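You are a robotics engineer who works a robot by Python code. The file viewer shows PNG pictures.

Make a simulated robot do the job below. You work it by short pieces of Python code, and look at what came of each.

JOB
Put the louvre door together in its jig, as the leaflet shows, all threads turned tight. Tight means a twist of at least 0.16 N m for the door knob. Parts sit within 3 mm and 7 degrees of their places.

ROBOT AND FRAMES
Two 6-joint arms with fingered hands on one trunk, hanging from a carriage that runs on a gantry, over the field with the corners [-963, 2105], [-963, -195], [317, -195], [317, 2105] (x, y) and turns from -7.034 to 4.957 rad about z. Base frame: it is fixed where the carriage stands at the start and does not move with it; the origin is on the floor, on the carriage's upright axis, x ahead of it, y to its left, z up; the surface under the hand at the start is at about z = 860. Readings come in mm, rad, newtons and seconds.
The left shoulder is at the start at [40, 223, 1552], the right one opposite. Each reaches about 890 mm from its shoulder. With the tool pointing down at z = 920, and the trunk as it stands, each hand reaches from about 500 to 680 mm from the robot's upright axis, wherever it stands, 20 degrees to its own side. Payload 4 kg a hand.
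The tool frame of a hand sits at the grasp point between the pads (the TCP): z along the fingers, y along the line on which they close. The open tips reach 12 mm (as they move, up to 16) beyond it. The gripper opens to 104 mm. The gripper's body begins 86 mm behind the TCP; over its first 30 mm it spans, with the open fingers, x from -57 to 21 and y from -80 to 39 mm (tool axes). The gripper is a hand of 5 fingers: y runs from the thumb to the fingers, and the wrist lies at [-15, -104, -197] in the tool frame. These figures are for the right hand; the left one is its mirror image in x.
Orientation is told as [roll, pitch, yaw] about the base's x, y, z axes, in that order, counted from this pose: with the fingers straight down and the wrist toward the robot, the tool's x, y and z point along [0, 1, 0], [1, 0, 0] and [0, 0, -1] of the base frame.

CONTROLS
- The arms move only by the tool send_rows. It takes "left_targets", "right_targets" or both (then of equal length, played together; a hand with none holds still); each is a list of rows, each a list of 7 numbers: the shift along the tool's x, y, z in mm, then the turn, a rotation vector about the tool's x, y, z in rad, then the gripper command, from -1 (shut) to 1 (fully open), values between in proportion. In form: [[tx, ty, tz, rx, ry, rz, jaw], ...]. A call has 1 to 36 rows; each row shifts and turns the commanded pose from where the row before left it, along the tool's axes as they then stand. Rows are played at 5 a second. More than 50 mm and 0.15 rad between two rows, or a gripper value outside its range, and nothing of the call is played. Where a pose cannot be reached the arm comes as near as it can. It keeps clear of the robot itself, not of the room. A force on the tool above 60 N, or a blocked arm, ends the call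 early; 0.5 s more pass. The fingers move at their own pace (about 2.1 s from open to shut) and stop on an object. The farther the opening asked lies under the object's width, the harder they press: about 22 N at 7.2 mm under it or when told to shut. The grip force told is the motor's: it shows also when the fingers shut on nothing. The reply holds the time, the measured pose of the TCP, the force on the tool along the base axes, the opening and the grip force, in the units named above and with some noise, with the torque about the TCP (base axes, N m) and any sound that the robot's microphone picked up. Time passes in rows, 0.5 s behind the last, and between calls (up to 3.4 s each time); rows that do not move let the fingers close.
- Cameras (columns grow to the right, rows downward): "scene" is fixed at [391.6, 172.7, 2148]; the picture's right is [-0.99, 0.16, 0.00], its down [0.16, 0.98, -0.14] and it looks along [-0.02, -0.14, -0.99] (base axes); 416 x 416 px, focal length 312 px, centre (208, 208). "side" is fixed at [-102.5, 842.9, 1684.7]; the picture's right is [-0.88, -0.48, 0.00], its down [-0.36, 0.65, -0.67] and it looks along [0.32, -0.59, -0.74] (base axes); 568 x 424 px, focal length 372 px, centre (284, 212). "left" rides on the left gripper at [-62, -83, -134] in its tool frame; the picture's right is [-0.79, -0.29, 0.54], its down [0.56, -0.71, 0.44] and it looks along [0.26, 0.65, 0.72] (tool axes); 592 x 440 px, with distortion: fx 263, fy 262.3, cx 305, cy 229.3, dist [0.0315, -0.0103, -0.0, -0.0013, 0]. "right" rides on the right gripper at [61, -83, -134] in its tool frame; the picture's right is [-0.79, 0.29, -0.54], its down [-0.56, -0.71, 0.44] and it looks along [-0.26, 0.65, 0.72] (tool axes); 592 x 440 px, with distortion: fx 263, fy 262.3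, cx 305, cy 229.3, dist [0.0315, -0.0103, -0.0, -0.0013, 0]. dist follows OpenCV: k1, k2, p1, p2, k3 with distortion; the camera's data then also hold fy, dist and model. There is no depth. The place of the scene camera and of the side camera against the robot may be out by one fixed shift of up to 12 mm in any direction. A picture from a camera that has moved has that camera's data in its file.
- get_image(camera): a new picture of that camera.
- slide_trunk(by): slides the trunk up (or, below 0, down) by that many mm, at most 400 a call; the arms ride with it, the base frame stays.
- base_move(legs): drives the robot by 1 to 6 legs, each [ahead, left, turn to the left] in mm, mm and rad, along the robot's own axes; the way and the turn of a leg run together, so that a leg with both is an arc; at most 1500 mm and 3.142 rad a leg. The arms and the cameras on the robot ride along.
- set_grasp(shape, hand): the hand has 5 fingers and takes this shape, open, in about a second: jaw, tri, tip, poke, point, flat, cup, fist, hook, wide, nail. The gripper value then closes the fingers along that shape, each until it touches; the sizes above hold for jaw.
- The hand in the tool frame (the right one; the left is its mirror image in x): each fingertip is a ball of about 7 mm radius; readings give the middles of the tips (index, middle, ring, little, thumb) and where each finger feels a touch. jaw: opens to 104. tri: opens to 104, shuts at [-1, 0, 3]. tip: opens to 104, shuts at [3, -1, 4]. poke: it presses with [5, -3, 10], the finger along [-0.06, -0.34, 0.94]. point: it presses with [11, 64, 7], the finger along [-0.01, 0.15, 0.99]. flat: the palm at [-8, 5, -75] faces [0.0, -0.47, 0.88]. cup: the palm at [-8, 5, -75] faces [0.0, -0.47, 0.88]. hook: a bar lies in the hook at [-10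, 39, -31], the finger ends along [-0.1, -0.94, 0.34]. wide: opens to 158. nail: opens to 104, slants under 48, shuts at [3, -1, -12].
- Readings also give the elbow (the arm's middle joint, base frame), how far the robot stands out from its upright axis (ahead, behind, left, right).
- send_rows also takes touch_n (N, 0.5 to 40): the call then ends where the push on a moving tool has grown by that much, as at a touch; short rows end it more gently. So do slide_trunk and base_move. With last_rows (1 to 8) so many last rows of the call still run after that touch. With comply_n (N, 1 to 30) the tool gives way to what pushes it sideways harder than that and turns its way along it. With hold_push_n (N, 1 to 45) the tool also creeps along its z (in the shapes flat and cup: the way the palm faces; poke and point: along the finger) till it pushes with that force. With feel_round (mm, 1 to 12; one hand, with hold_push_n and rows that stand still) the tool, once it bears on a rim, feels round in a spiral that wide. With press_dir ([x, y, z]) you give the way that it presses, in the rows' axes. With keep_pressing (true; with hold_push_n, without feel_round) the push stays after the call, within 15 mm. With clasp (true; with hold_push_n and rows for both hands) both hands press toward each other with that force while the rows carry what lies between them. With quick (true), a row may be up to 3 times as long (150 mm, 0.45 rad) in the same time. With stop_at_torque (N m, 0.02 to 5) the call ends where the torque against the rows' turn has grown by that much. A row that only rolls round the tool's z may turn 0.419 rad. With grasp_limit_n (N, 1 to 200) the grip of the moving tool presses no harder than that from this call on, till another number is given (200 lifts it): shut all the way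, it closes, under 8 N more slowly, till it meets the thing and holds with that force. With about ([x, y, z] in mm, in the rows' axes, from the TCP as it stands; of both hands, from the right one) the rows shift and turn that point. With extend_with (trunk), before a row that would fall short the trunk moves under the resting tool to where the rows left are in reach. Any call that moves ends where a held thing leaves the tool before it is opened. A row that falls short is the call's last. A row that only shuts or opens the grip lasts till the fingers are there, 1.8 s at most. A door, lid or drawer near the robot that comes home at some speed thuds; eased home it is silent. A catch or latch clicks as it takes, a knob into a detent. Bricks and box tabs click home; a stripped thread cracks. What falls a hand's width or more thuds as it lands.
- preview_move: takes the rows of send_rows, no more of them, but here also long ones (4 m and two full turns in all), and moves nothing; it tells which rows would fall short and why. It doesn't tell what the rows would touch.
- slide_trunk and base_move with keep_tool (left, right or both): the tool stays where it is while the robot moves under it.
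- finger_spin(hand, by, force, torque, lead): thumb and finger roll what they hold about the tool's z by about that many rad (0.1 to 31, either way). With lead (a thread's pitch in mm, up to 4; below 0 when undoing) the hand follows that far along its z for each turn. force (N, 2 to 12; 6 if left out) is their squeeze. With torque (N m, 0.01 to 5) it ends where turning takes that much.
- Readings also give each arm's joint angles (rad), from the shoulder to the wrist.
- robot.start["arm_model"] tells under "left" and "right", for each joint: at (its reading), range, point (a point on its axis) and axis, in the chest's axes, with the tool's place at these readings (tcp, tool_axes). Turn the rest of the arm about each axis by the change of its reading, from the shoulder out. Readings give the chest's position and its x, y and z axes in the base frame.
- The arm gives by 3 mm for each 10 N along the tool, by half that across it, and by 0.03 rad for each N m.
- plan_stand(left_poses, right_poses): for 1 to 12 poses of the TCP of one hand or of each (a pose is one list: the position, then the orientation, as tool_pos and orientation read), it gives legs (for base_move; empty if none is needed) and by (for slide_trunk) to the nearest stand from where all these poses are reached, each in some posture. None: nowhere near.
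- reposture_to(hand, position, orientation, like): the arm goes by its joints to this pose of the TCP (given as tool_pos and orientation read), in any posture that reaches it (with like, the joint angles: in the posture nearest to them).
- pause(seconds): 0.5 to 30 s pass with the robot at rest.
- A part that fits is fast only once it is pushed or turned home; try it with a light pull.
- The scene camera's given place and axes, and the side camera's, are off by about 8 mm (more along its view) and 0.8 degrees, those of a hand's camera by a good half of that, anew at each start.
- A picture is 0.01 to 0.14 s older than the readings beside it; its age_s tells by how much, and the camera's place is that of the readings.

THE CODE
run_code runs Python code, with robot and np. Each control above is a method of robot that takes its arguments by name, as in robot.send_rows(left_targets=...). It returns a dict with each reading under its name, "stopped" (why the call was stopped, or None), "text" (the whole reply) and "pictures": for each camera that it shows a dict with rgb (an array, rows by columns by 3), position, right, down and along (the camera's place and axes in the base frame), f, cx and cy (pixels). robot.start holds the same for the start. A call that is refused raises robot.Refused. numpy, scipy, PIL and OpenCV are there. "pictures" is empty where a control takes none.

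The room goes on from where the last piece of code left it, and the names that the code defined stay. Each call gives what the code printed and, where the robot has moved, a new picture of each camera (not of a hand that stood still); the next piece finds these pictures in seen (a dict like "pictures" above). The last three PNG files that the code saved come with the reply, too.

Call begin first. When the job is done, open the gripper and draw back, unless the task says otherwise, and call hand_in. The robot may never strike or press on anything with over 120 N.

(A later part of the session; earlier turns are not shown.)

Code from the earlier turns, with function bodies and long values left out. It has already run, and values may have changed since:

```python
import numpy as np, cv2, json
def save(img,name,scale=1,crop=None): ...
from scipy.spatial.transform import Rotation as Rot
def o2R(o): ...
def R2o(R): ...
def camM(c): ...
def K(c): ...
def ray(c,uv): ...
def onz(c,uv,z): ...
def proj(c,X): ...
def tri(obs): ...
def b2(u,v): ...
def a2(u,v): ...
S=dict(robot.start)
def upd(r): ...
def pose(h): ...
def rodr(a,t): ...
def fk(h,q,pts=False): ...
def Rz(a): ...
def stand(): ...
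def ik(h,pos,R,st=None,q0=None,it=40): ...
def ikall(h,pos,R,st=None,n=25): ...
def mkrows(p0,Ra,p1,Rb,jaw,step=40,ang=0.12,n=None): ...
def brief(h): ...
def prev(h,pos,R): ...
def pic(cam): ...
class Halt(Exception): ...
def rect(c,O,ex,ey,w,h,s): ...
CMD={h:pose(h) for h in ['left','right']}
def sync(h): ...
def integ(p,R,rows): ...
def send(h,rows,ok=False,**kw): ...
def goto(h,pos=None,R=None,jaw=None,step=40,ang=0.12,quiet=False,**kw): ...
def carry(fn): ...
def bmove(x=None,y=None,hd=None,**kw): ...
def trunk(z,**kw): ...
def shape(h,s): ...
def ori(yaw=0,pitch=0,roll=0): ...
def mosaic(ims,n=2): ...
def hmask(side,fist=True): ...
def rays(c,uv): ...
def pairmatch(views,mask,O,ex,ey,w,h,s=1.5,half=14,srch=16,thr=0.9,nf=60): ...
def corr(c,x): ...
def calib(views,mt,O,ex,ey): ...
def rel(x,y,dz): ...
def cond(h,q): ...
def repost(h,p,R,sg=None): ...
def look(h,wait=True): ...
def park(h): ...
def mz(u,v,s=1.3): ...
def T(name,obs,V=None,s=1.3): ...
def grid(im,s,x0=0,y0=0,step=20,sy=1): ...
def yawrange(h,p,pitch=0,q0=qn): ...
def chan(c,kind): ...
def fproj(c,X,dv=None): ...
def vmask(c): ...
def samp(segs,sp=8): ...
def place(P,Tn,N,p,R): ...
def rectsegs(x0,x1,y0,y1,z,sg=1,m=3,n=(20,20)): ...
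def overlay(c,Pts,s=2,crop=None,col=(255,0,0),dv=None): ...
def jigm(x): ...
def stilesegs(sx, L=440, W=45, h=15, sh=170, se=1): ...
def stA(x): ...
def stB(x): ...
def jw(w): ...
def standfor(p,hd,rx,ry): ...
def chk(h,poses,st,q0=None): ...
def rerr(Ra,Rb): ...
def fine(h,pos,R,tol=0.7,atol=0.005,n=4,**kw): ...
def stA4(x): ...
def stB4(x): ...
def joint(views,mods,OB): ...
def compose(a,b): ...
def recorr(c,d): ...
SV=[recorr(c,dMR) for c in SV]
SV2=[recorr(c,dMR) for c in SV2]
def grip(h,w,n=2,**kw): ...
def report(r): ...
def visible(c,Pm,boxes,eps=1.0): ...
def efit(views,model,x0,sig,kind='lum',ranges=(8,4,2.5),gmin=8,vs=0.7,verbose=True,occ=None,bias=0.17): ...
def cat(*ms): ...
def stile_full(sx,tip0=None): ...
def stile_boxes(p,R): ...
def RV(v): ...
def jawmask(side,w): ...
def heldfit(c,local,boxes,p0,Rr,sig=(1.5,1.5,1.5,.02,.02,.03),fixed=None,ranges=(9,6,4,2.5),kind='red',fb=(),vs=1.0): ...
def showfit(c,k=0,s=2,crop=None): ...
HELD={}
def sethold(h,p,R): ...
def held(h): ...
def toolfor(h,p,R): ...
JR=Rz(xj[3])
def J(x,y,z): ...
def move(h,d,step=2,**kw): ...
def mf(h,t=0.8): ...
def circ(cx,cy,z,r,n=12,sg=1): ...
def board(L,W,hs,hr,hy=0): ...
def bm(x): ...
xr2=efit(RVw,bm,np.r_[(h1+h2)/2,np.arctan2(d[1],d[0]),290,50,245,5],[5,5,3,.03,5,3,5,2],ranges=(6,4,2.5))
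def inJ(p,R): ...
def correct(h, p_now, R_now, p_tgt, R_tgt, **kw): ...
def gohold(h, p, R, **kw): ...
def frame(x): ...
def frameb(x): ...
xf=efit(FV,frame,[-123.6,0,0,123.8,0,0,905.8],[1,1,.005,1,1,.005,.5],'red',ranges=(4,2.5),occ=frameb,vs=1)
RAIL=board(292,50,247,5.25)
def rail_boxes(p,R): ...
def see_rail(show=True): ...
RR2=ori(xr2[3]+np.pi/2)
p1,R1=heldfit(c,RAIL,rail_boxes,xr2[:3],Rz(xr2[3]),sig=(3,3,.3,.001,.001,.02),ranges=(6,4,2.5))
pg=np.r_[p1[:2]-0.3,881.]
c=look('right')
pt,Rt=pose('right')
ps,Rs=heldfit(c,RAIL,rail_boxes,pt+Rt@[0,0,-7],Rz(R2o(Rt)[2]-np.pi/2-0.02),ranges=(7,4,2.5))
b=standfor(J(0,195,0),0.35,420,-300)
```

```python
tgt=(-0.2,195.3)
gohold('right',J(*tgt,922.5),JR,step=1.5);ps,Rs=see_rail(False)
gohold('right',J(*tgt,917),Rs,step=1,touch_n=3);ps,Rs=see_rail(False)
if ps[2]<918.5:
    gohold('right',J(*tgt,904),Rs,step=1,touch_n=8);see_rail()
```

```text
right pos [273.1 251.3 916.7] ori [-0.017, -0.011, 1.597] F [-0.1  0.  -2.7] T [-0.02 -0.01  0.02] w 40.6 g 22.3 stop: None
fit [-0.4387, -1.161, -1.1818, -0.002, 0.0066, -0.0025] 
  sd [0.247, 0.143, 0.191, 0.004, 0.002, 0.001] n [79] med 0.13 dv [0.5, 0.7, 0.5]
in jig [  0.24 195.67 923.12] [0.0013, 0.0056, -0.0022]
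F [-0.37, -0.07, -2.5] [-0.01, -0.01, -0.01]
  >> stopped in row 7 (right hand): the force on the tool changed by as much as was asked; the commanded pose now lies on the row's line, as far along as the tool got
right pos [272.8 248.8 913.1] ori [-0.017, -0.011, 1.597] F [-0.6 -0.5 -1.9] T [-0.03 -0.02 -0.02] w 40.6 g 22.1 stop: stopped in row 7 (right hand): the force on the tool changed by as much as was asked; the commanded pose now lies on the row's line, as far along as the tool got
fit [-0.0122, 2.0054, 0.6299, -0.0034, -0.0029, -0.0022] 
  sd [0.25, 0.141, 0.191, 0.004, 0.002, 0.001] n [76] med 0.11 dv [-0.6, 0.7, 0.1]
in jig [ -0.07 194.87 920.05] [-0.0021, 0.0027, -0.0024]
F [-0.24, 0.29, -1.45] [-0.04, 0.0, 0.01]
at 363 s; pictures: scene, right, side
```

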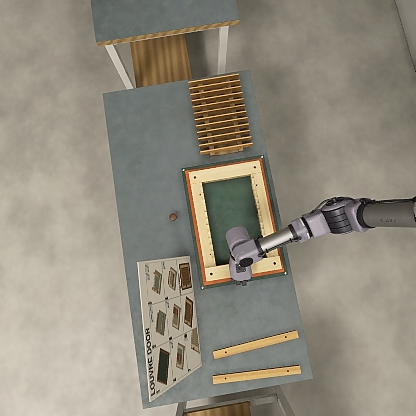

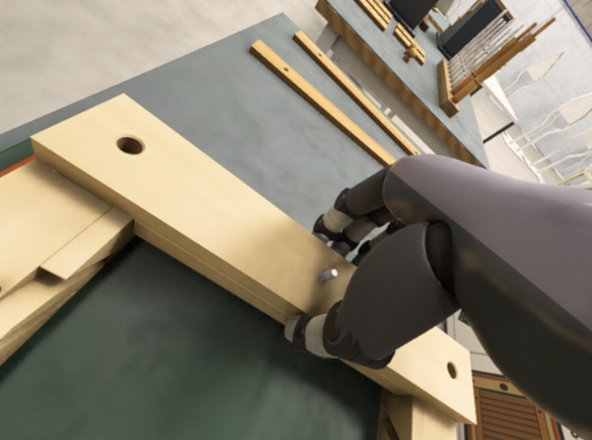

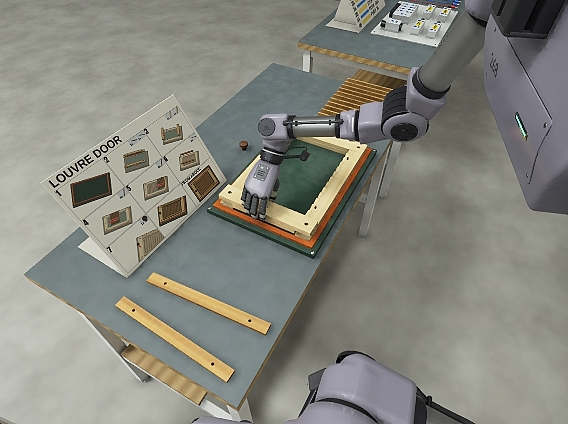

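```python
move('right',(0,1.3,-0.5),0.7);ps,Rs=see_rail(False)
move('right',(0,0,-5),1,touch_n=4);ps,Rs=see_rail()
```

```text
right pos [273.  250.2 912.2] ori [-0.018, -0.011, 1.595] F [ 0.4 -0.6 -2.4] T [-0.01 -0.07  0.03] w 40.7 g 22.2 stop: None
fit [-0.7834, -0.4614, 0.0805, -0.0017, -0.0035, -0.0017] 
  sd [0.252, 0.138, 0.185, 0.004, 0.002, 0.001] n [80] med 0.13 dv [0.3, 1.0, 0.3]
in jig [ -0.76 196.01 919.23] [-0.0037, -0.0018, -0.0061]
F [0.17, -0.44, -1.97] [-0.01, -0.02, 0.0]
right pos [272.7 250.2 906.5] ori [-0.015, -0.011, 1.597] F [ 1.2 -0.3 -2. ] T [-0.01  0.06 -0.02] w 40.7 g 21.9 stop: None
fit [1.1021, 0.2713, -0.3303, 0.0075, 0.0293, 0.0005] 
  sd [0.278, 0.143, 0.195, 0.004, 0.002, 0.002] n [81] med 0.15 dv [-1.3, 1.6, -0.5]
in jig [ -0.04 196.18 913.21] [0.0037, 0.0305, -0.0035]
F [-0.05, -0.44, -1.44] [0.0, 0.04, 0.03]
at 366 s; pictures: scene, right, side, b.png
```

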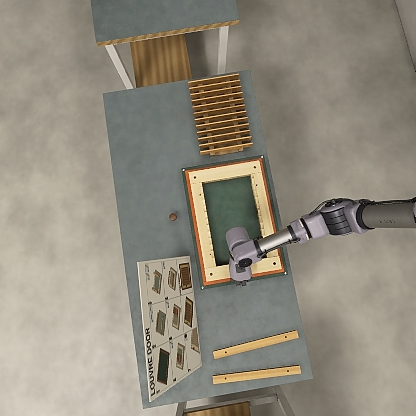

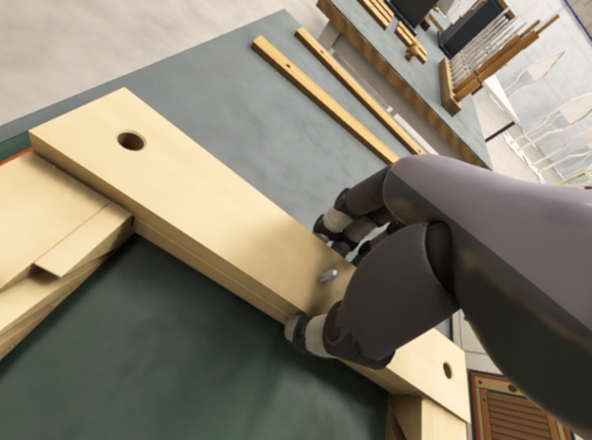

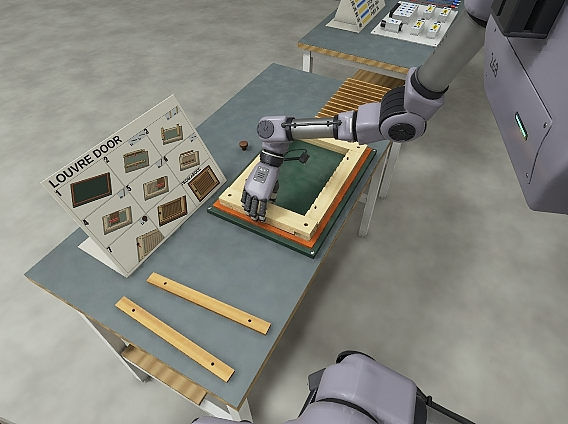

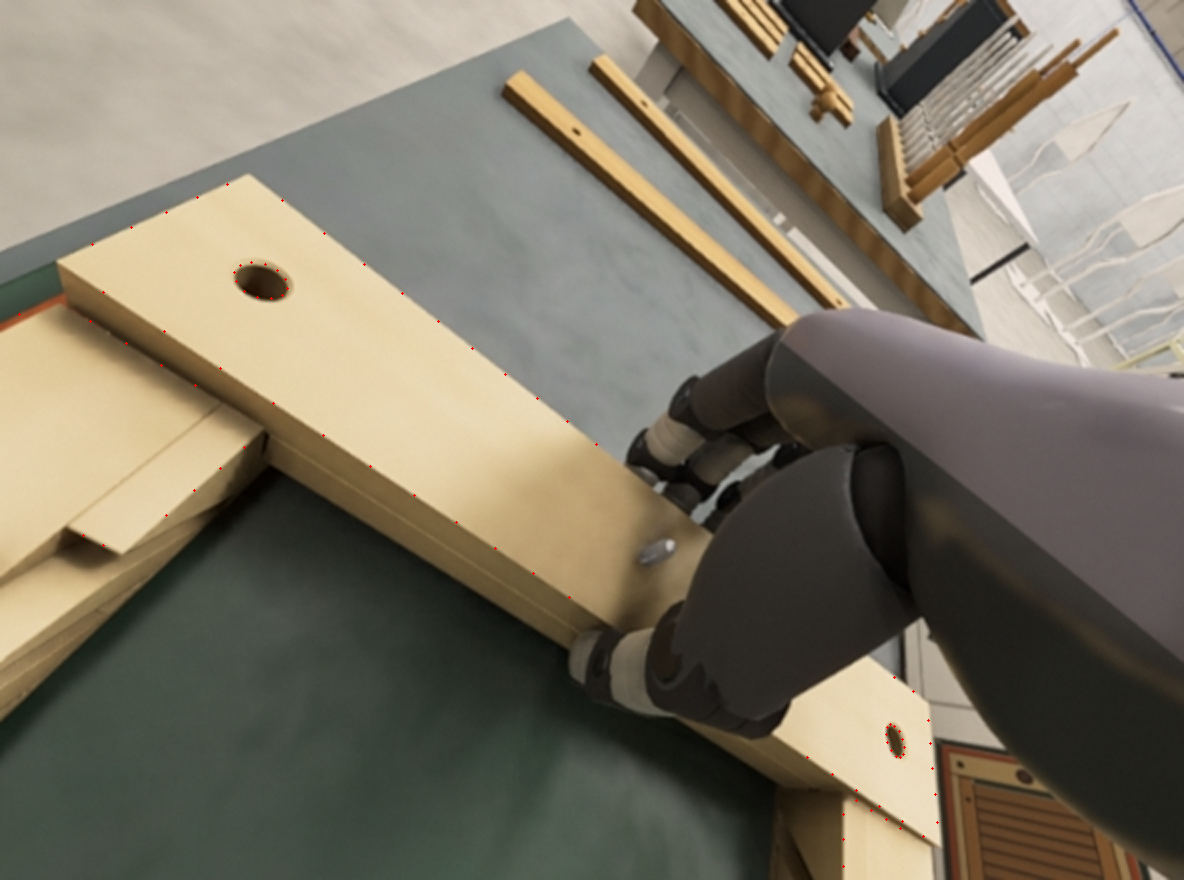

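```python
goto('right',CMD['right'][0]+[0,-1.2,-0.5],Rz(0.004)@CMD['right'][1],step=0.7);ps,Rs=see_rail(False)
move('right',(0,0,-8),1,touch_n=6);ps,Rs=see_rail()
```

```text
right pos [272.4 250.  906.5] ori [-0.022, -0.009, 1.597] F [ 0.6 -1.  -1.4] T [-0.03  0.06  0.06] w 40.7 g 22.1 stop: None
fit [0.1854, -0.106, 0.0951, -0.0008, 0.0042, 0.0028] 
  sd [0.24, 0.14, 0.194, 0.004, 0.002, 0.001] n [82] med 0.15 dv [-0.8, 1.1, -0.6]
in jig [ -0.1  195.89 913.29] [0.0011, 0.0277, -0.0007]
F [0.16, -0.41, -2.13] [-0.01, 0.06, 0.03]
right pos [272.9 249.2 899. ] ori [-0.022, -0.012, 1.599] F [-1.1  0.   2.8] T [0.13 0.01 0.02] w 40.7 g 22.3 stop: None
fit [-0.4411, 0.4191, 0.6384, -0.0076, -0.0191, -0.0037] 
  sd [0.266, 0.137, 0.191, 0.004, 0.002, 0.002] n [75] med 0.15 dv [-0.7, 1.1, 0.6]
in jig [ -0.04 195.38 906.33] [-0.0036, 0.0087, -0.0024]
F [-0.68, -0.95, 2.39] [0.1, 0.0, 0.07]
at 370 s; pictures: scene, right, side, b.png
```

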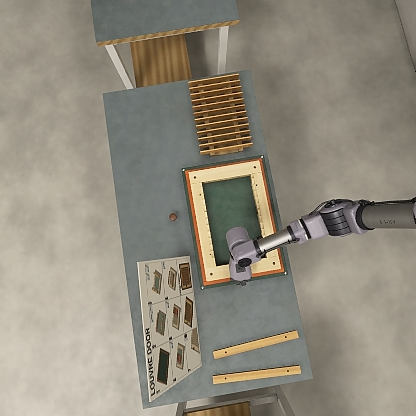

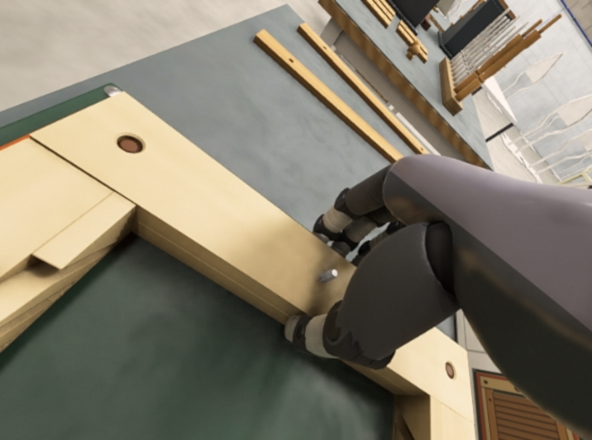

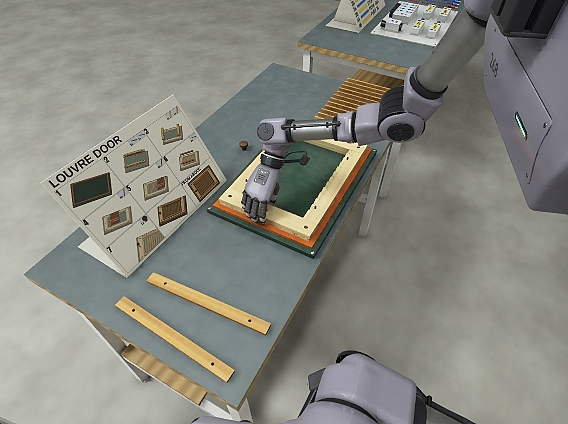

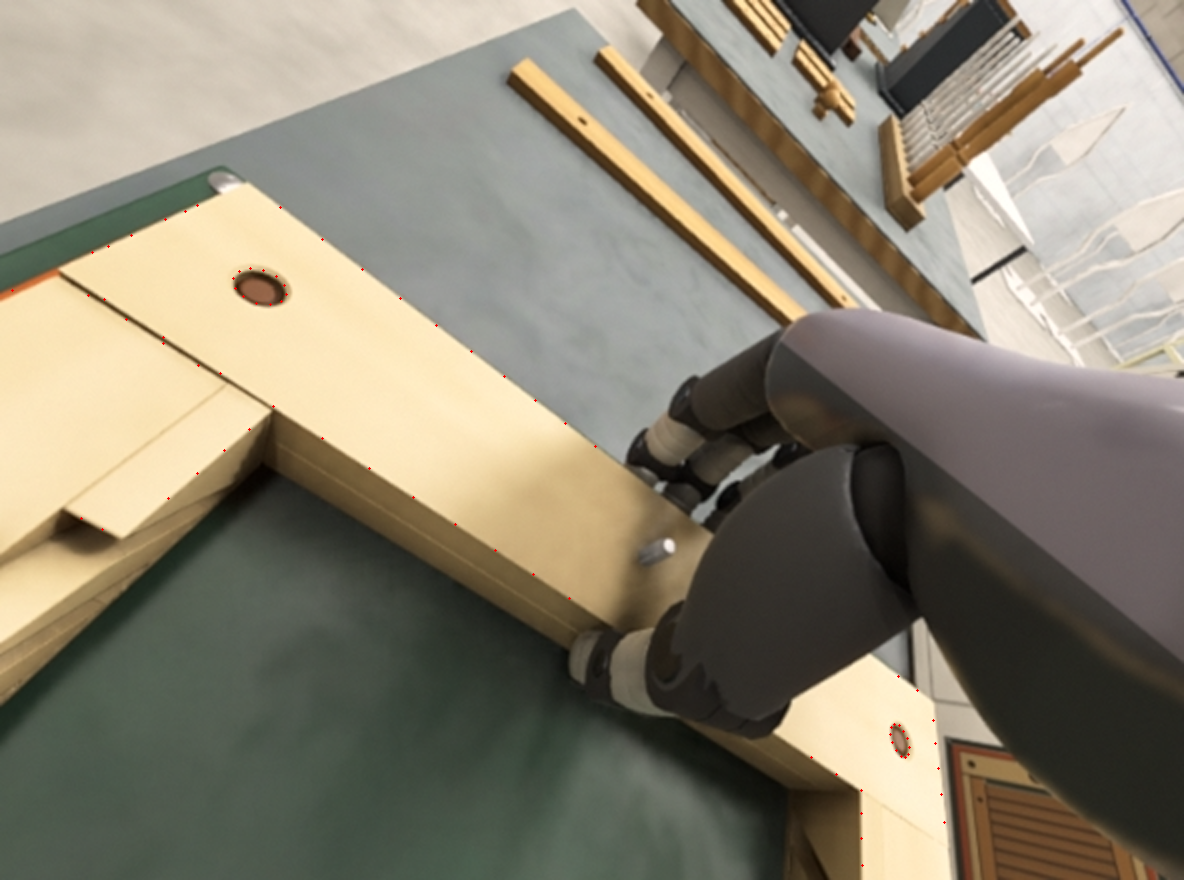

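```python
grip('right',66,2)
move('right',(0,0,50),10)
grip('right',0,3)
def press(x,y,ztop,R,f=25,h='right'):
    goto(h,J(x,y,ztop+45),R,quiet=True);goto(h,J(x,y,ztop+17),R,step=10,quiet=True)
    goto(h,J(x,y,ztop-3),R,step=2,touch_n=f,quiet=True)
    F=mf(h,0.6);print('press',x,y,'z',S[h+'_tool_pos'][2],'F',F)
    move(h,(0,0,40),12,quiet=True)
sync('right');Rp=ori(0.9)
press(-123.5,195,905.7,Rp)
bmove(-120,385);sync('right')
press(123.5,195,905.7,Rp)
bmove(-120,30);sync('right')
press(123.5,-195,905.7,Rp)
bmove(-260,30);sync('right')
press(-123.5,-195,905.7,Rp)
```

```text
right pos [272.5 249.  899.1] ori [-0.022, -0.012, 1.599] F [-0.3  0.4  0.2] T [ 0.02 -0.02  0.  ] w 65.4 g 0.1 stop: None
  tips [[8.6, 40.5, 4.3], [-10.0, 40.8, 3.3], [-28.5, 39.9, 0.7], [-51.2, 40.7, -11.7], [-0.4, -41.8, 3.1]] []
right pos [273.9 248.6 946.2] ori [-0.022, -0.012, 1.599] F [0.  0.4 0.3] T [ 0.01 -0.01 -0.03] w 65.3 g 0.1 stop: None
right pos [273.9 248.7 946.1] ori [-0.022, -0.012, 1.599] F [ 0.1 -0.7  0.6] T [ 0.   -0.02 -0.01] w 0.1 g 22.0 stop: None
  tips [[5.6, 4.3, 3.5], [-9.8, 2.7, 3.0], [-25.6, 2.9, -0.1], [-43.5, 5.0, -12.1], [-1.4, -3.2, 1.8]] []
  >> stopped in row 11 (right hand): the force on the tool changed by as much as was asked; the commanded pose now lies on the row's line, as far along as the tool got
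press -123.5 195 z 918.2 F [0.27 0.51 1.52]
base [-117.4, 385.1, 0.343]
  >> stopped in row 9 (right hand): the force on the tool changed by as much as was asked; the commanded pose now lies on the row's line, as far along as the tool got
press 123.5 195 z 918.9 F [-1.12 -0.09  3.93]
base [-123.5, 31.3, 0.343]
  >> stopped in row 9 (right hand): the force on the tool changed by as much as was asked; the commanded pose now lies on the row's line, as far along as the tool got
press 123.5 -195 z 918.7 F [-0.17  0.85  2.76]
base [-264.4, 32.3, 0.337]
  >> stopped in row 10 (right hand): the force on the tool changed by as much as was asked; the commanded pose now lies on the row's line, as far along as the tool got
press -123.5 -195 z 918.8 F [-0.91  0.21  3.27]
at 409 s; pictures: scene, right, left, side
```

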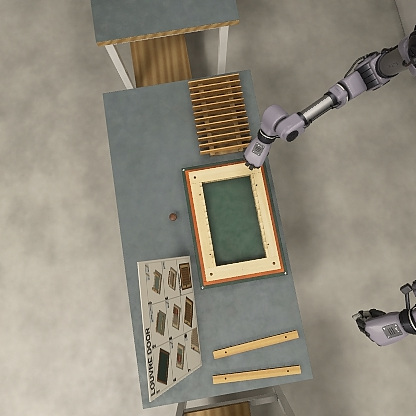

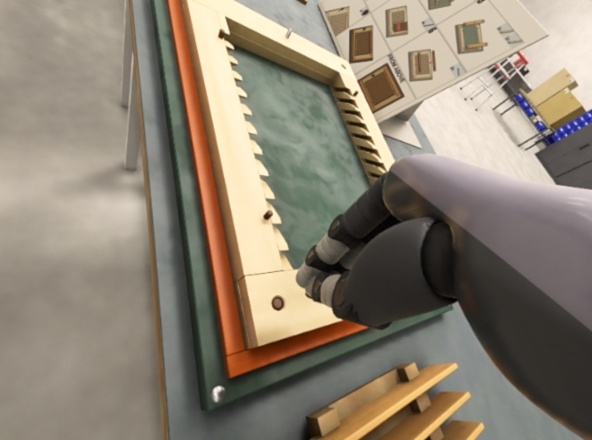

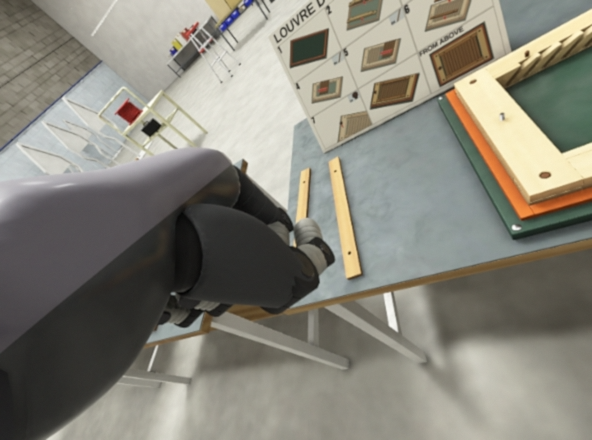

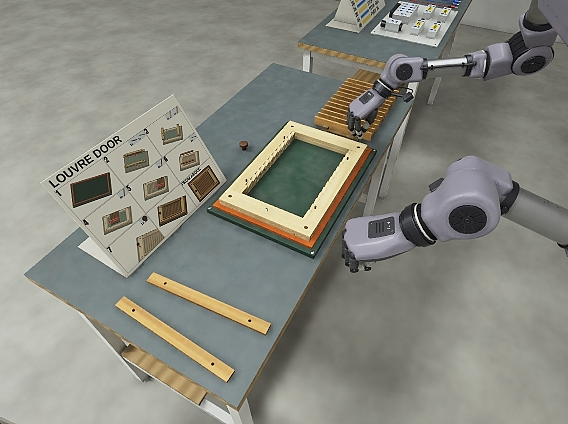

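```python
shape('right','fist')
trunk(1590)
goto('right',rel(420,-300,-570),ori(0.35,0.3))
bmove(-230,-60,0)
sync('right');KV=[]
for p,y,pt in [((270,-380,1020),0,0.5),((250,-470,1020),0.2,0.5),((200,-330,1020),1.2,0.5),((220,-480,1020),1.4,0.4),((280,-420,1010),-1.3,0.4),((200,-400,980),0,0.1)]:
    try:
        goto('right',p,ori(y,pt));KV.append(look('right'))
    except Halt: print('skip')
save(mosaic(KV,2),'a.png',1.3)
```

```text
chest [-262.6, 30.8, 1588.8]
right pos [ 230.4 -111.1 1014.8] ori [-0.002, 0.307, 0.351] F [-0.5  0.8 -0.5] T [ 0.01 -0.03  0.02] w 0.1 g 0.0 stop: None
base [-224.5, -61.2, -0.001]
right pos [ 268.4 -380.2 1021.5] ori [0.004, 0.501, 0.0] F [0.5 0.8 0.2] T [ 0.01 -0.01 -0.02] w 0.1 g 0.0 stop: None
right pos [ 248.9 -470.3 1020.5] ori [0.003, 0.502, 0.202] F [-0.4  0.3  0.1] T [-0.01  0.   -0.01] w 0.1 g 0.0 stop: None
right pos [ 199.  -331.5 1018.5] ori [0.002, 0.5, 1.202] F [-0.1  0.4 -0.3] T [-0.05 -0.01  0.04] w 0.1 g 0.0 stop: None
right pos [ 216.7 -479.3 1020.5] ori [0.004, 0.4, 1.404] F [-0.4 -0.2  0.5] T [-0.04 -0.02  0.02] w 0.1 g 0.0 stop: None
right pos [ 277.4 -421.5 1010.1] ori [0.003, 0.398, -1.299] F [ 0.1 -0.8  0.3] T [ 0.02 -0.06 -0.02] w 0.1 g 0.0 stop: None
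right pos [ 198.9 -401.   980.4] ori [-0.003, 0.1, -0.007] F [ 0.   0.  -1.1] T [-0.01  0.02  0.02] w 0.1 g 0.1 stop: None
at 433 s; pictures: scene, right, left, side, a.png
```

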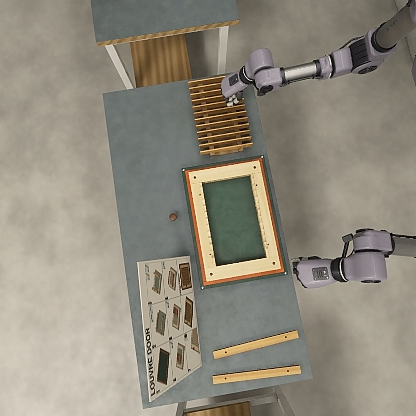

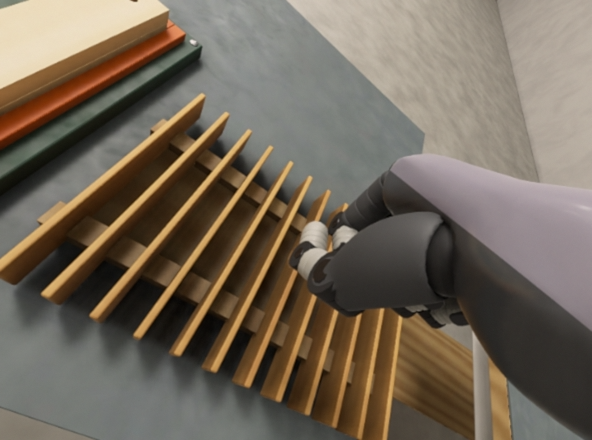

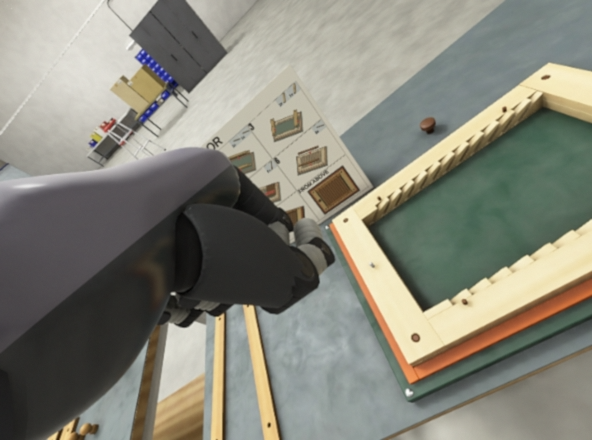

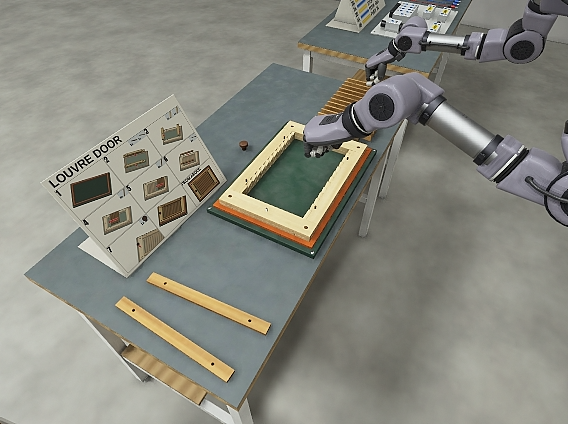

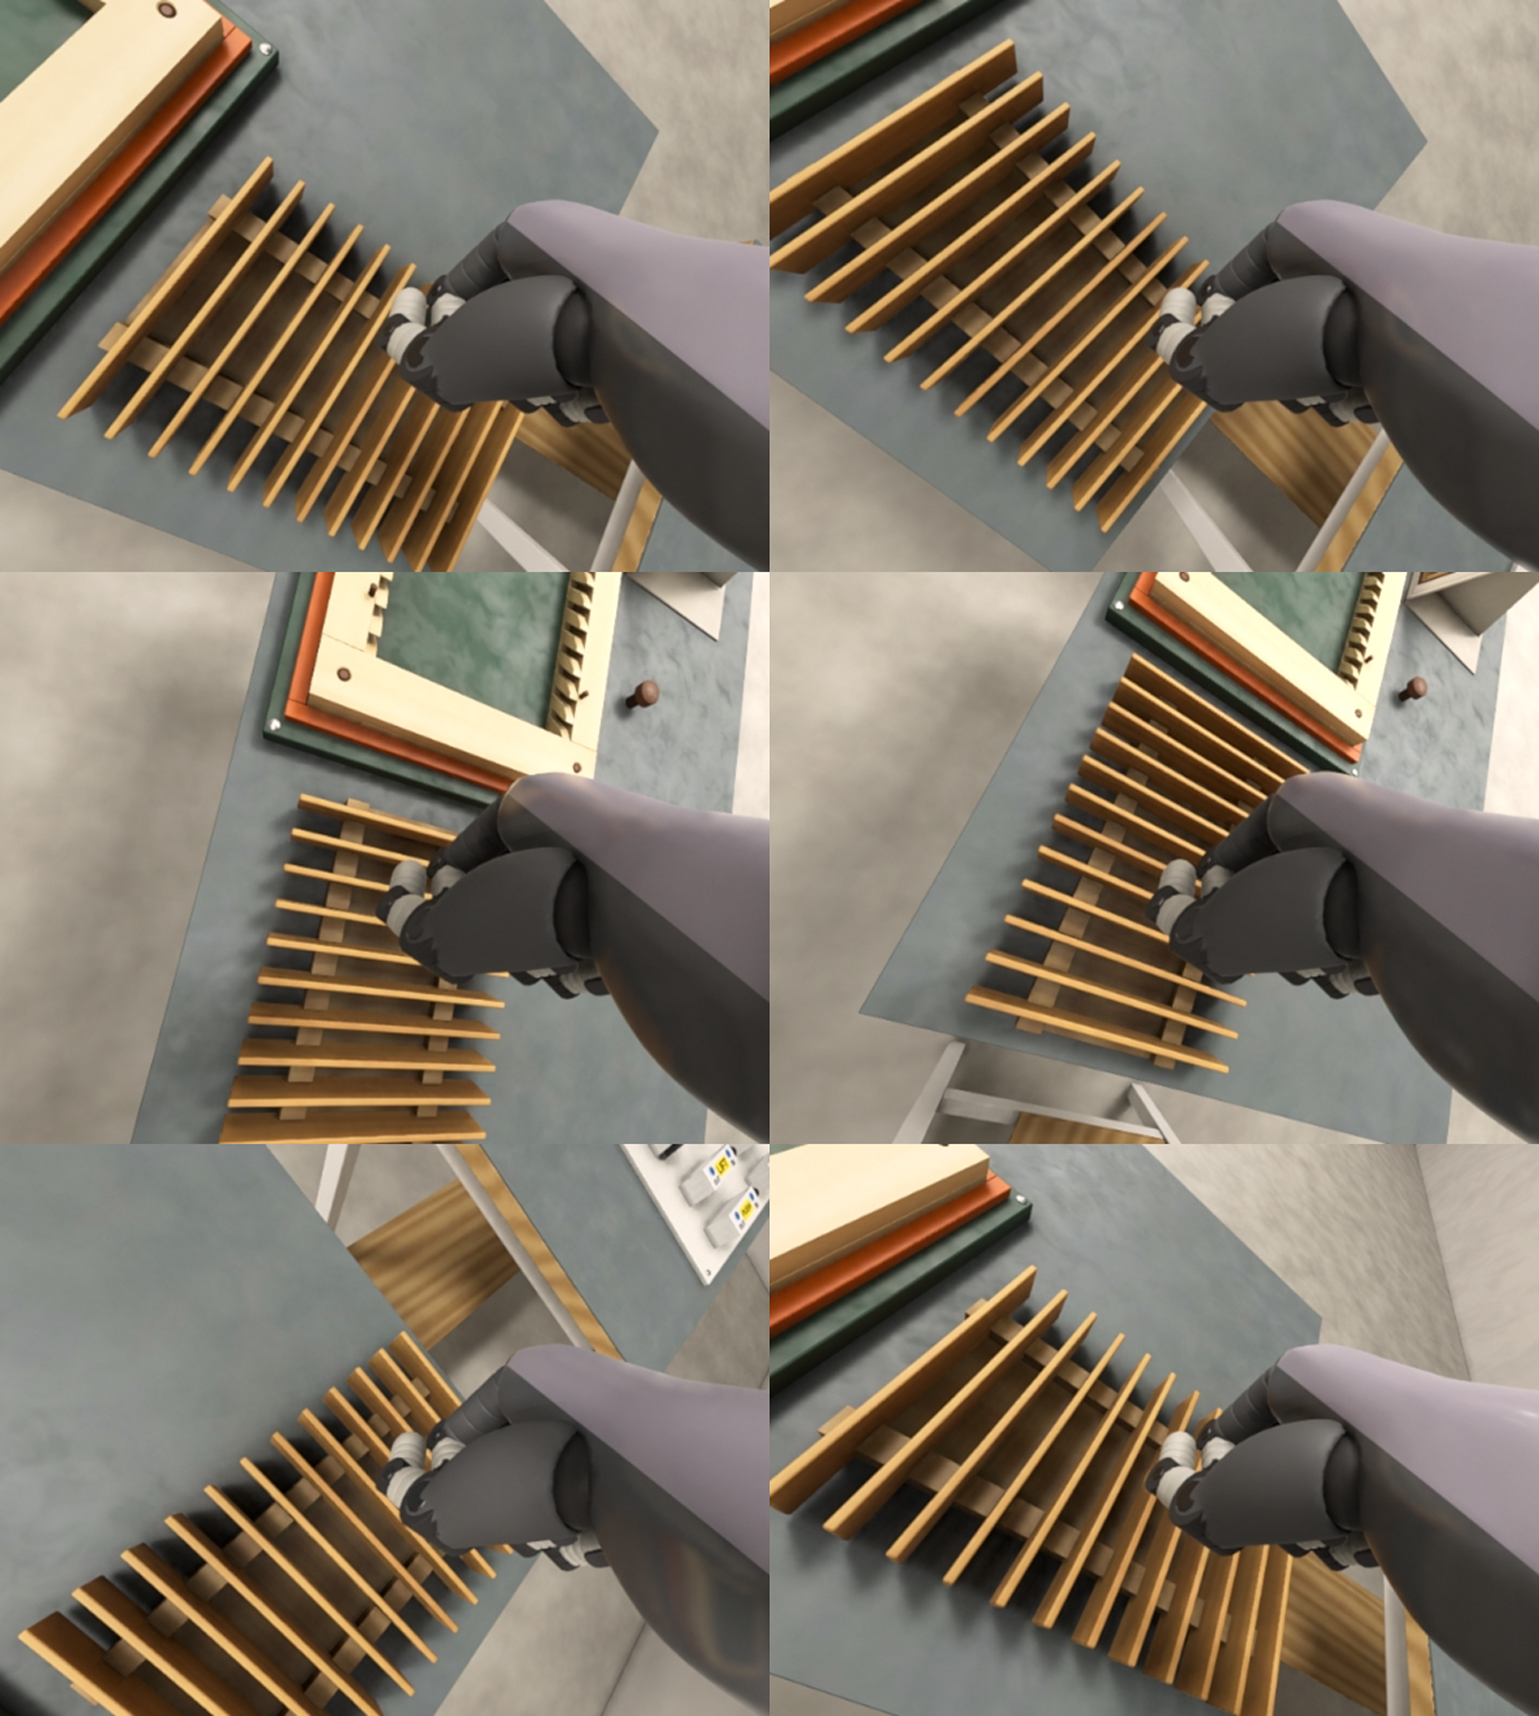

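```python
def mzz(u,v,s=1.3):
    u=(u+.5)/s-.5;v=(v+.5)/s-.5;return (u%592,v%440)
a=T('s0 far',[(0,269,158),(1,1010,41),(5,1033,1267),(4,21,1635)],KV)
b=T('s0 near',[(0,61,416),(2,301,797),(3,1132,655)],KV)
e=T('s11 near',[(1,1103,530),(3,966,998)],KV)
f=T('s11 far',[(3,1228,1069),(4,402,1333)],KV)
T('s0 far bottom',[(1,1016,70),(5,1035,1299),(0,272,178)],KV)
def slat_top(L,t): return samp([((-L/2+4,-t/2,0),(L/2-4,-t/2,0),(0,1,0),8),((-L/2+4,t/2,0),(L/2-4,t/2,0),(0,-1,0),8),((L/2,-1,0),(L/2,1,0),(-1,0,0),1),((-L/2,-1,0),(-L/2,1,0),(1,0,0),1)])
def rackm(x):
    cx,cy,z,th,pitch,L,t=x[:7];R=Rz(th);loc=slat_top(L,t)
    return cat(*[place(*loc,np.array([cx,cy,z])+R@[x[7+k],-pitch*k+x[19+k],0],R) for k in range(12)])
d=a-b;ctr=(a+b)/2
x0=np.r_[ctr,np.arctan2(d[1],d[0]),np.linalg.norm(e-b)/11,np.linalg.norm(d),5,np.zeros(24)]
xk=efit(KV+SV2[1:4]+[SV[1]],rackm,x0,np.r_[3,3,3,.02,1,3,1,[0.7]*24],'red',ranges=(3,2.5,2))
heldfit.pts=rackm(xk)[0]
save(mosaic([showfit(KV[i],i,1.4) for i in (0,3)]),'a.png')
```

```text
s0 far [ 356.2  -244.26  896.65] [1.26 1.21 1.32 0.49]
s0 near [ 138.02 -244.37  896.32] [0.61 0.56 0.32]
s11 near [ 137.7  -558.34  900.74] [0.67 0.67]
s11 far [ 356.43 -557.43  899.14] [0.42 0.42]
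s0 far bottom [ 352.9  -251.19  872.  ] [1.4  4.22 2.85]
fit [246.6765, -245.1009, 898.358, 0.0009, 28.5082, 219.7225, 4.7677, 0.1141, 0.0673, 0.0877, 0.0332, 0.0531, 0.0463, -0.0201, -0.0647, -0.1183, -0.0263, -0.0877, -0.1081, -0.0626, -0.0169, -0.0006, 0.0286, -0.007, 0.0126, 0.0212, -0.007, 0.0031, 0.0389, -0.0368, -0.0153] 
  sd [0.312, 0.46, 0.462, 0.0, 0.073, 0.351, 0.087, 0.242, 0.229, 0.225, 0.229, 0.224, 0.229, 0.235, 0.237, 0.24, 0.243, 0.267, 0.279, 0.378, 0.331, 0.287, 0.25, 0.222, 0.208, 0.21, 0.227, 0.257, 0.294, 0.337, 0.384] n [156, 175, 104, 137, 127, 147, 84, 76, 46, 51] med 0.08 dv [-0.8, -1.1, 0.6, 1.0, 0.4, 0.3, -0.8, -0.8, 0.4]
at 433 s; pictures: a.png
```

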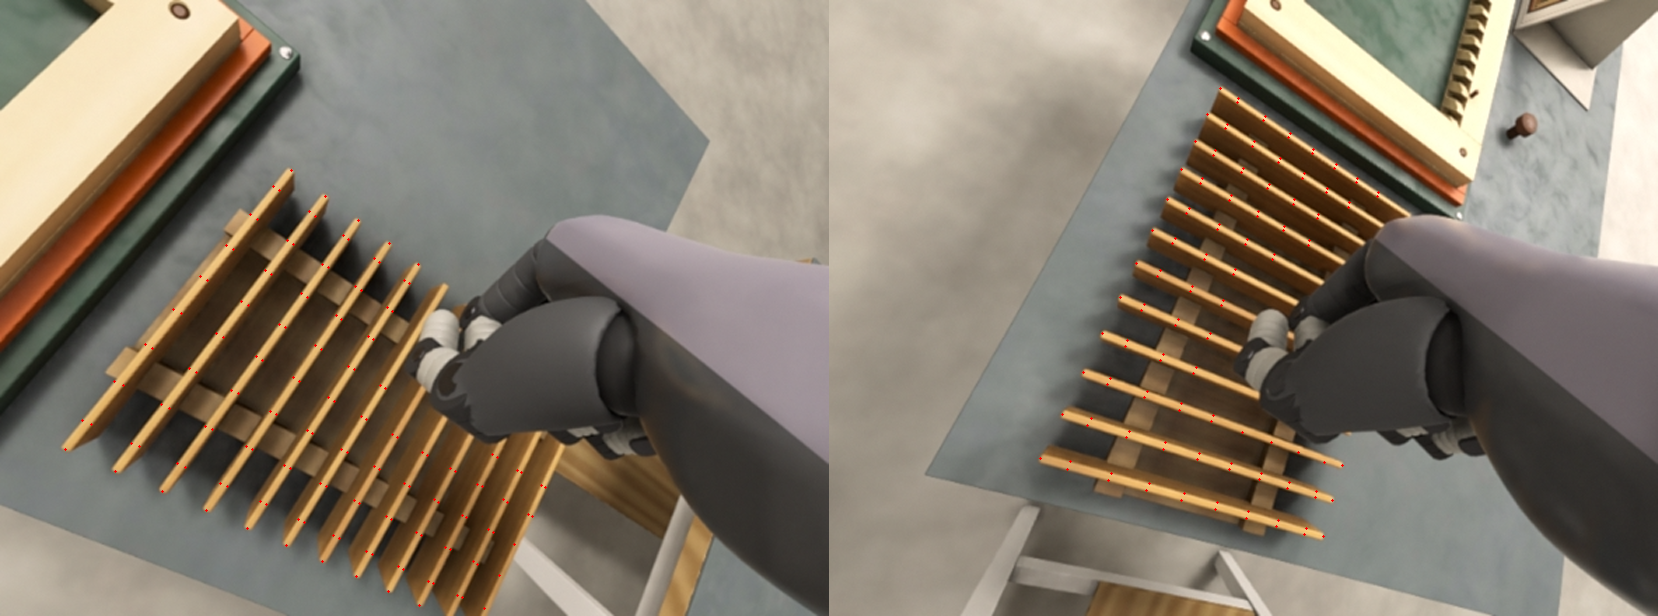

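```python
goto('right',(240,-380,1020),ori(-1.0,0))
for s_ in ['tri','jaw']:
    shape('right',s_);grip('right',14,3);c=look('right',False);save(c,s_+'.png',1.5)
RP=ori(-np.pi/2,0);A40=np.radians(40);RI=JR@ori(-np.pi/2,np.pi/2-A40)
print(RI)
for hd,rx,ry,zc in [(0,430,-300,1540),(-0.3,450,-250,1540),(-0.4,450,-280,1540),(-0.3,430,-300,1520)]:
    print(hd,rx,ry,zc)
    for p,R in [((246,-245,895),RP),((246,-245,980),RP),((272,180,900),RI),((272,130,980),RI)]:
        chk('right',[(p,R)],(*standfor(p,hd,rx,ry),zc))
```

```text
right pos [ 240.6 -380.9 1019.9] ori [0.003, -0.001, -0.999] F [-0.1 -0.1  0.3] T [-0.02  0.    0.01] w 0.1 g 0.1 stop: None
right pos [ 240.5 -380.8 1019.8] ori [0.003, -0.001, -0.997] F [ 0.1  0.1 -0.7] T [ 0.02 -0.03 -0.01] w 14.9 g 0.0 stop: None
  tips [[7.3, 13.4, 4.5], [-9.9, 14.1, 4.1], [-25.9, -7.0, -55.2], [-41.7, -10.4, -62.9], [-0.2, -13.3, 3.1]] []
right pos [ 240.5 -380.8 1019.8] ori [0.003, -0.001, -0.997] F [ 1.1 -0.2  0.2] T [ 0.02 -0.05 -0.01] w 15.6 g 0.1 stop: None
  tips [[7.2, 13.9, 3.8], [-9.8, 14.3, 4.2], [-26.6, 14.4, 1.2], [-46.0, 15.6, -11.9], [0.6, -13.4, 1.3]] []
[[ 1.    0.   -0.  ]
 [ 0.   -0.64  0.77]
 [ 0.   -0.77 -0.64]]
0 430 -300 1540
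   [ 0.17 -0.14  0.    0.98 -0.82 -1.29  1.89] err 0.000 marg 0.26 cond -0.34
   [ 0.11 -0.17  0.    1.34 -0.82 -1.5   1.67] err 0.000 marg 0.23 cond -0.45
   [ 0.17  0.21  0.    1.18  0.44 -1.39  1.44] err 0.000 marg 0.61 cond -0.35
   [ 0.11  0.26  0.    1.52  0.49 -1.63  1.57] err 0.000 marg 0.38 cond -0.44
-0.3 450 -250 1540
   [ 0.14 -0.21  0.    0.99 -0.95 -1.13  1.71] err 0.000 marg 0.19 cond -0.33
   [ 0.08 -0.27  0.    1.35 -0.92 -1.32  1.46] err 0.000 marg 0.13 cond -0.43
   [ 0.32  0.1   0.    1.01  0.31 -1.41  1.17] err 0.000 marg 0.50 cond -0.29
   [ 0.24  0.12  0.    1.37  0.33 -1.69  1.27] err 0.000 marg 0.32 cond -0.42
-0.4 450 -280 1540
   [ 0.1  -0.15  0.    1.05 -0.88 -1.06  1.58] err 0.000 marg 0.25 cond -0.34
   [ 0.05 -0.2   0.    1.41 -0.83 -1.26  1.34] err 0.000 marg 0.20 cond -0.43
   [ 0.37  0.14  0.    0.92  0.34 -1.4   1.03] err 0.000 marg 0.54 cond -0.25
   [ 0.28  0.18  0.    1.31  0.37 -1.69  1.14] err 0.000 marg 0.32 cond -0.38
-0.3 430 -300 1520
   [ 0.05 -0.14  0.    1.2  -0.83 -1.17  1.58] err 0.000 marg 0.26 cond -0.38
   [ 0.02 -0.18  0.    1.52 -0.81 -1.37  1.36] err 0.000 marg 0.22 cond -0.45
   [ 0.24  0.2   0.    1.16  0.41 -1.49  1.16] err 0.000 marg 0.51 cond -0.33
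   [ 0.18  0.25  0.    1.49  0.47 -1.74  1.28] err 0.000 marg 0.27 cond -0.41
at 442 s; pictures: scene, right, side, tri.png, jaw.png
```

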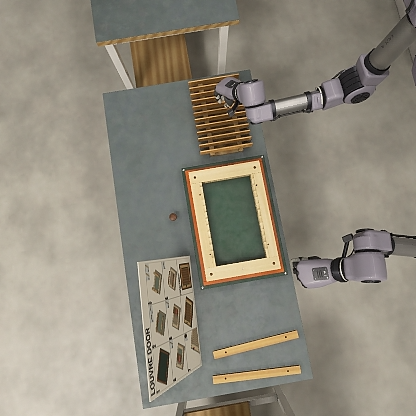

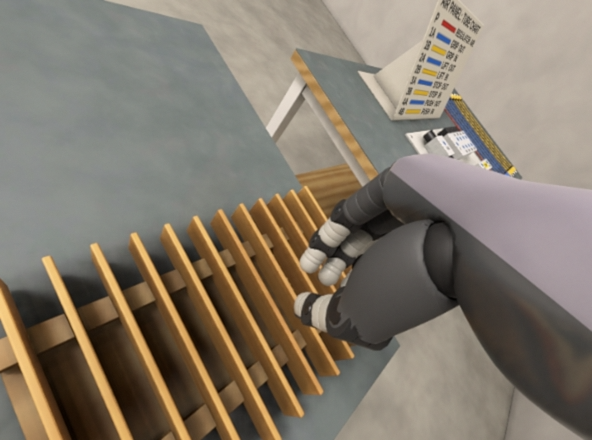

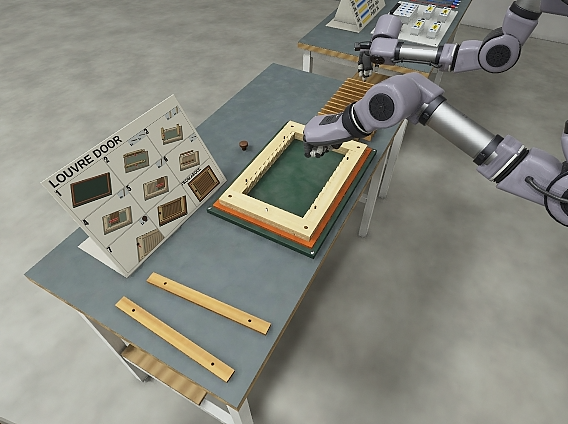

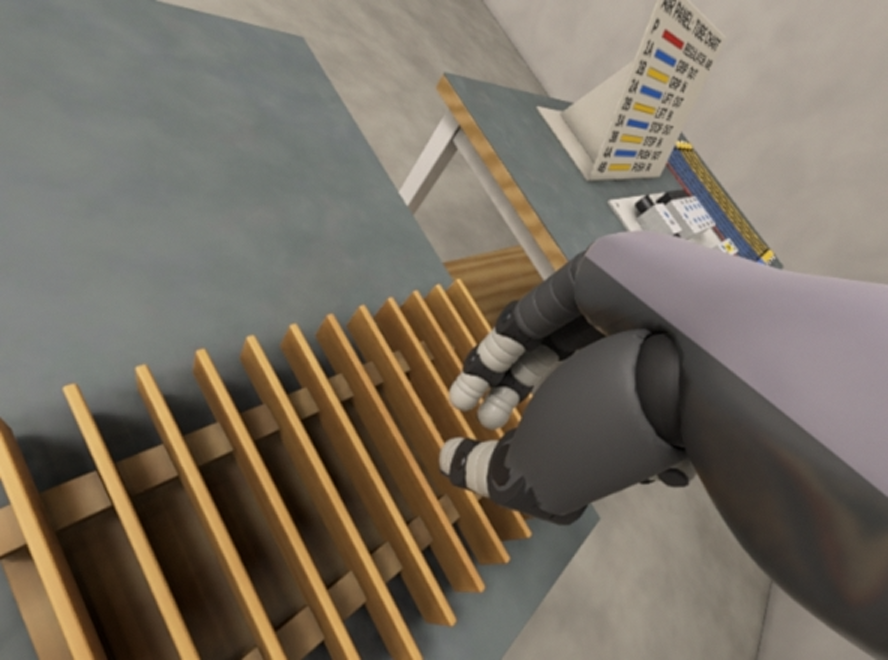

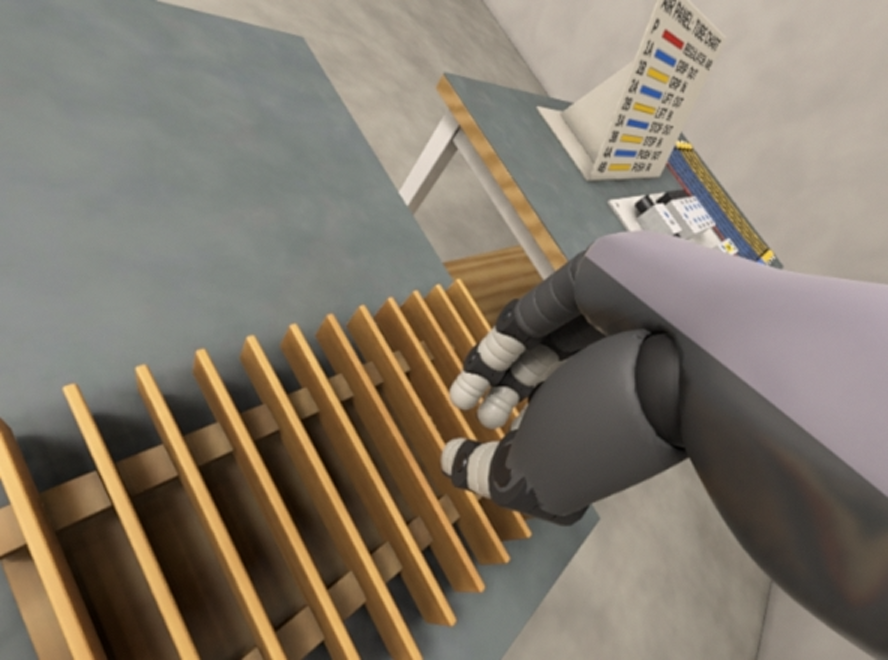

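```python
def trimask():
    m=np.full((440,592),255,np.uint8)
    poly=[(592,184),(420,149),(385,156),(335,195),(296,245),(288,305),(305,332),(350,352),(392,353),(415,335),(462,330),(500,390),(575,440),(592,440)]
    cv2.fillPoly(m,[np.array(poly,np.int32)],0);m[:3]=0;m[-3:]=0;m[:,:3]=0;m[:,-3:]=0;return m
TM=trimask()
def lookt(wait=True):
    c=look('right',wait);c['mask']=TM;return c
def rackpos(k): return np.array(xk[:3])+Rz(xk[3])@[0,-xk[4]*k,0]
RP=ori(-np.pi/2+xk[3],0)
STOP=slat_top(220,4.8)
def rack_offset(k,c):
    ks=[j for j in range(k,min(12,k+3))]
    mod=lambda x:cat(*[place(*STOP,rackpos(j)+x,Rz(xk[3])) for j in ks])
    x=efit([c],mod,np.zeros(3),[1.5,1.5,0.7],'red',ranges=(4,2.5),vs=0.01,verbose=False);heldfit.pts=mod(x)[0]
    print('rack offset',x,'n',len(efit.obs[0][0]),'med %.2f'%np.median(abs(efit.e)));return x
shape('right','tri');grip('right',14,3)
bmove(-170,rackpos(0)[1]+340,0);sync('right')
goto('right',rackpos(0)+[0,0,80],RP)
trunk(1530);sync('right')
fine('right',rackpos(0)+[0,0.7,18],RP)
c=lookt();dx=rack_offset(0,c)
save(showfit(c),'a.png')
```

```text
right pos [ 240.5 -380.8 1019.8] ori [0.003, -0.001, -0.997] F [0.  0.2 0. ] T [-0.03  0.   -0.01] w 14.6 g 0.0 stop: None
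  tips [[6.4, 14.1, 4.5], [-10.0, 14.2, 4.5], [-25.8, -7.2, -54.5], [-42.4, -9.4, -61.4], [0.5, -14.3, 3.1]] []
base [-173.3, 95.3, -0.002]
right pos [ 247.1 -242.4  977.9] ori [0.006, -0.002, -1.573] F [-1.1  0.6  0.1] T [-0.02 -0.01  0.  ] w 14.7 g 0.2 stop: None
chest [-175.3, 97.4, 1530.8]
right pos [ 246.7 -243.   914.9] ori [-0.003, -0.003, -1.568] F [ 0.  -1.   0.7] T [-0.01  0.03 -0.01] w 14.7 g 0.1 stop: None
rack offset [0.5  0.14 0.35] n 27 med 0.13
at 454 s; pictures: scene, right, left, side, a.png
```

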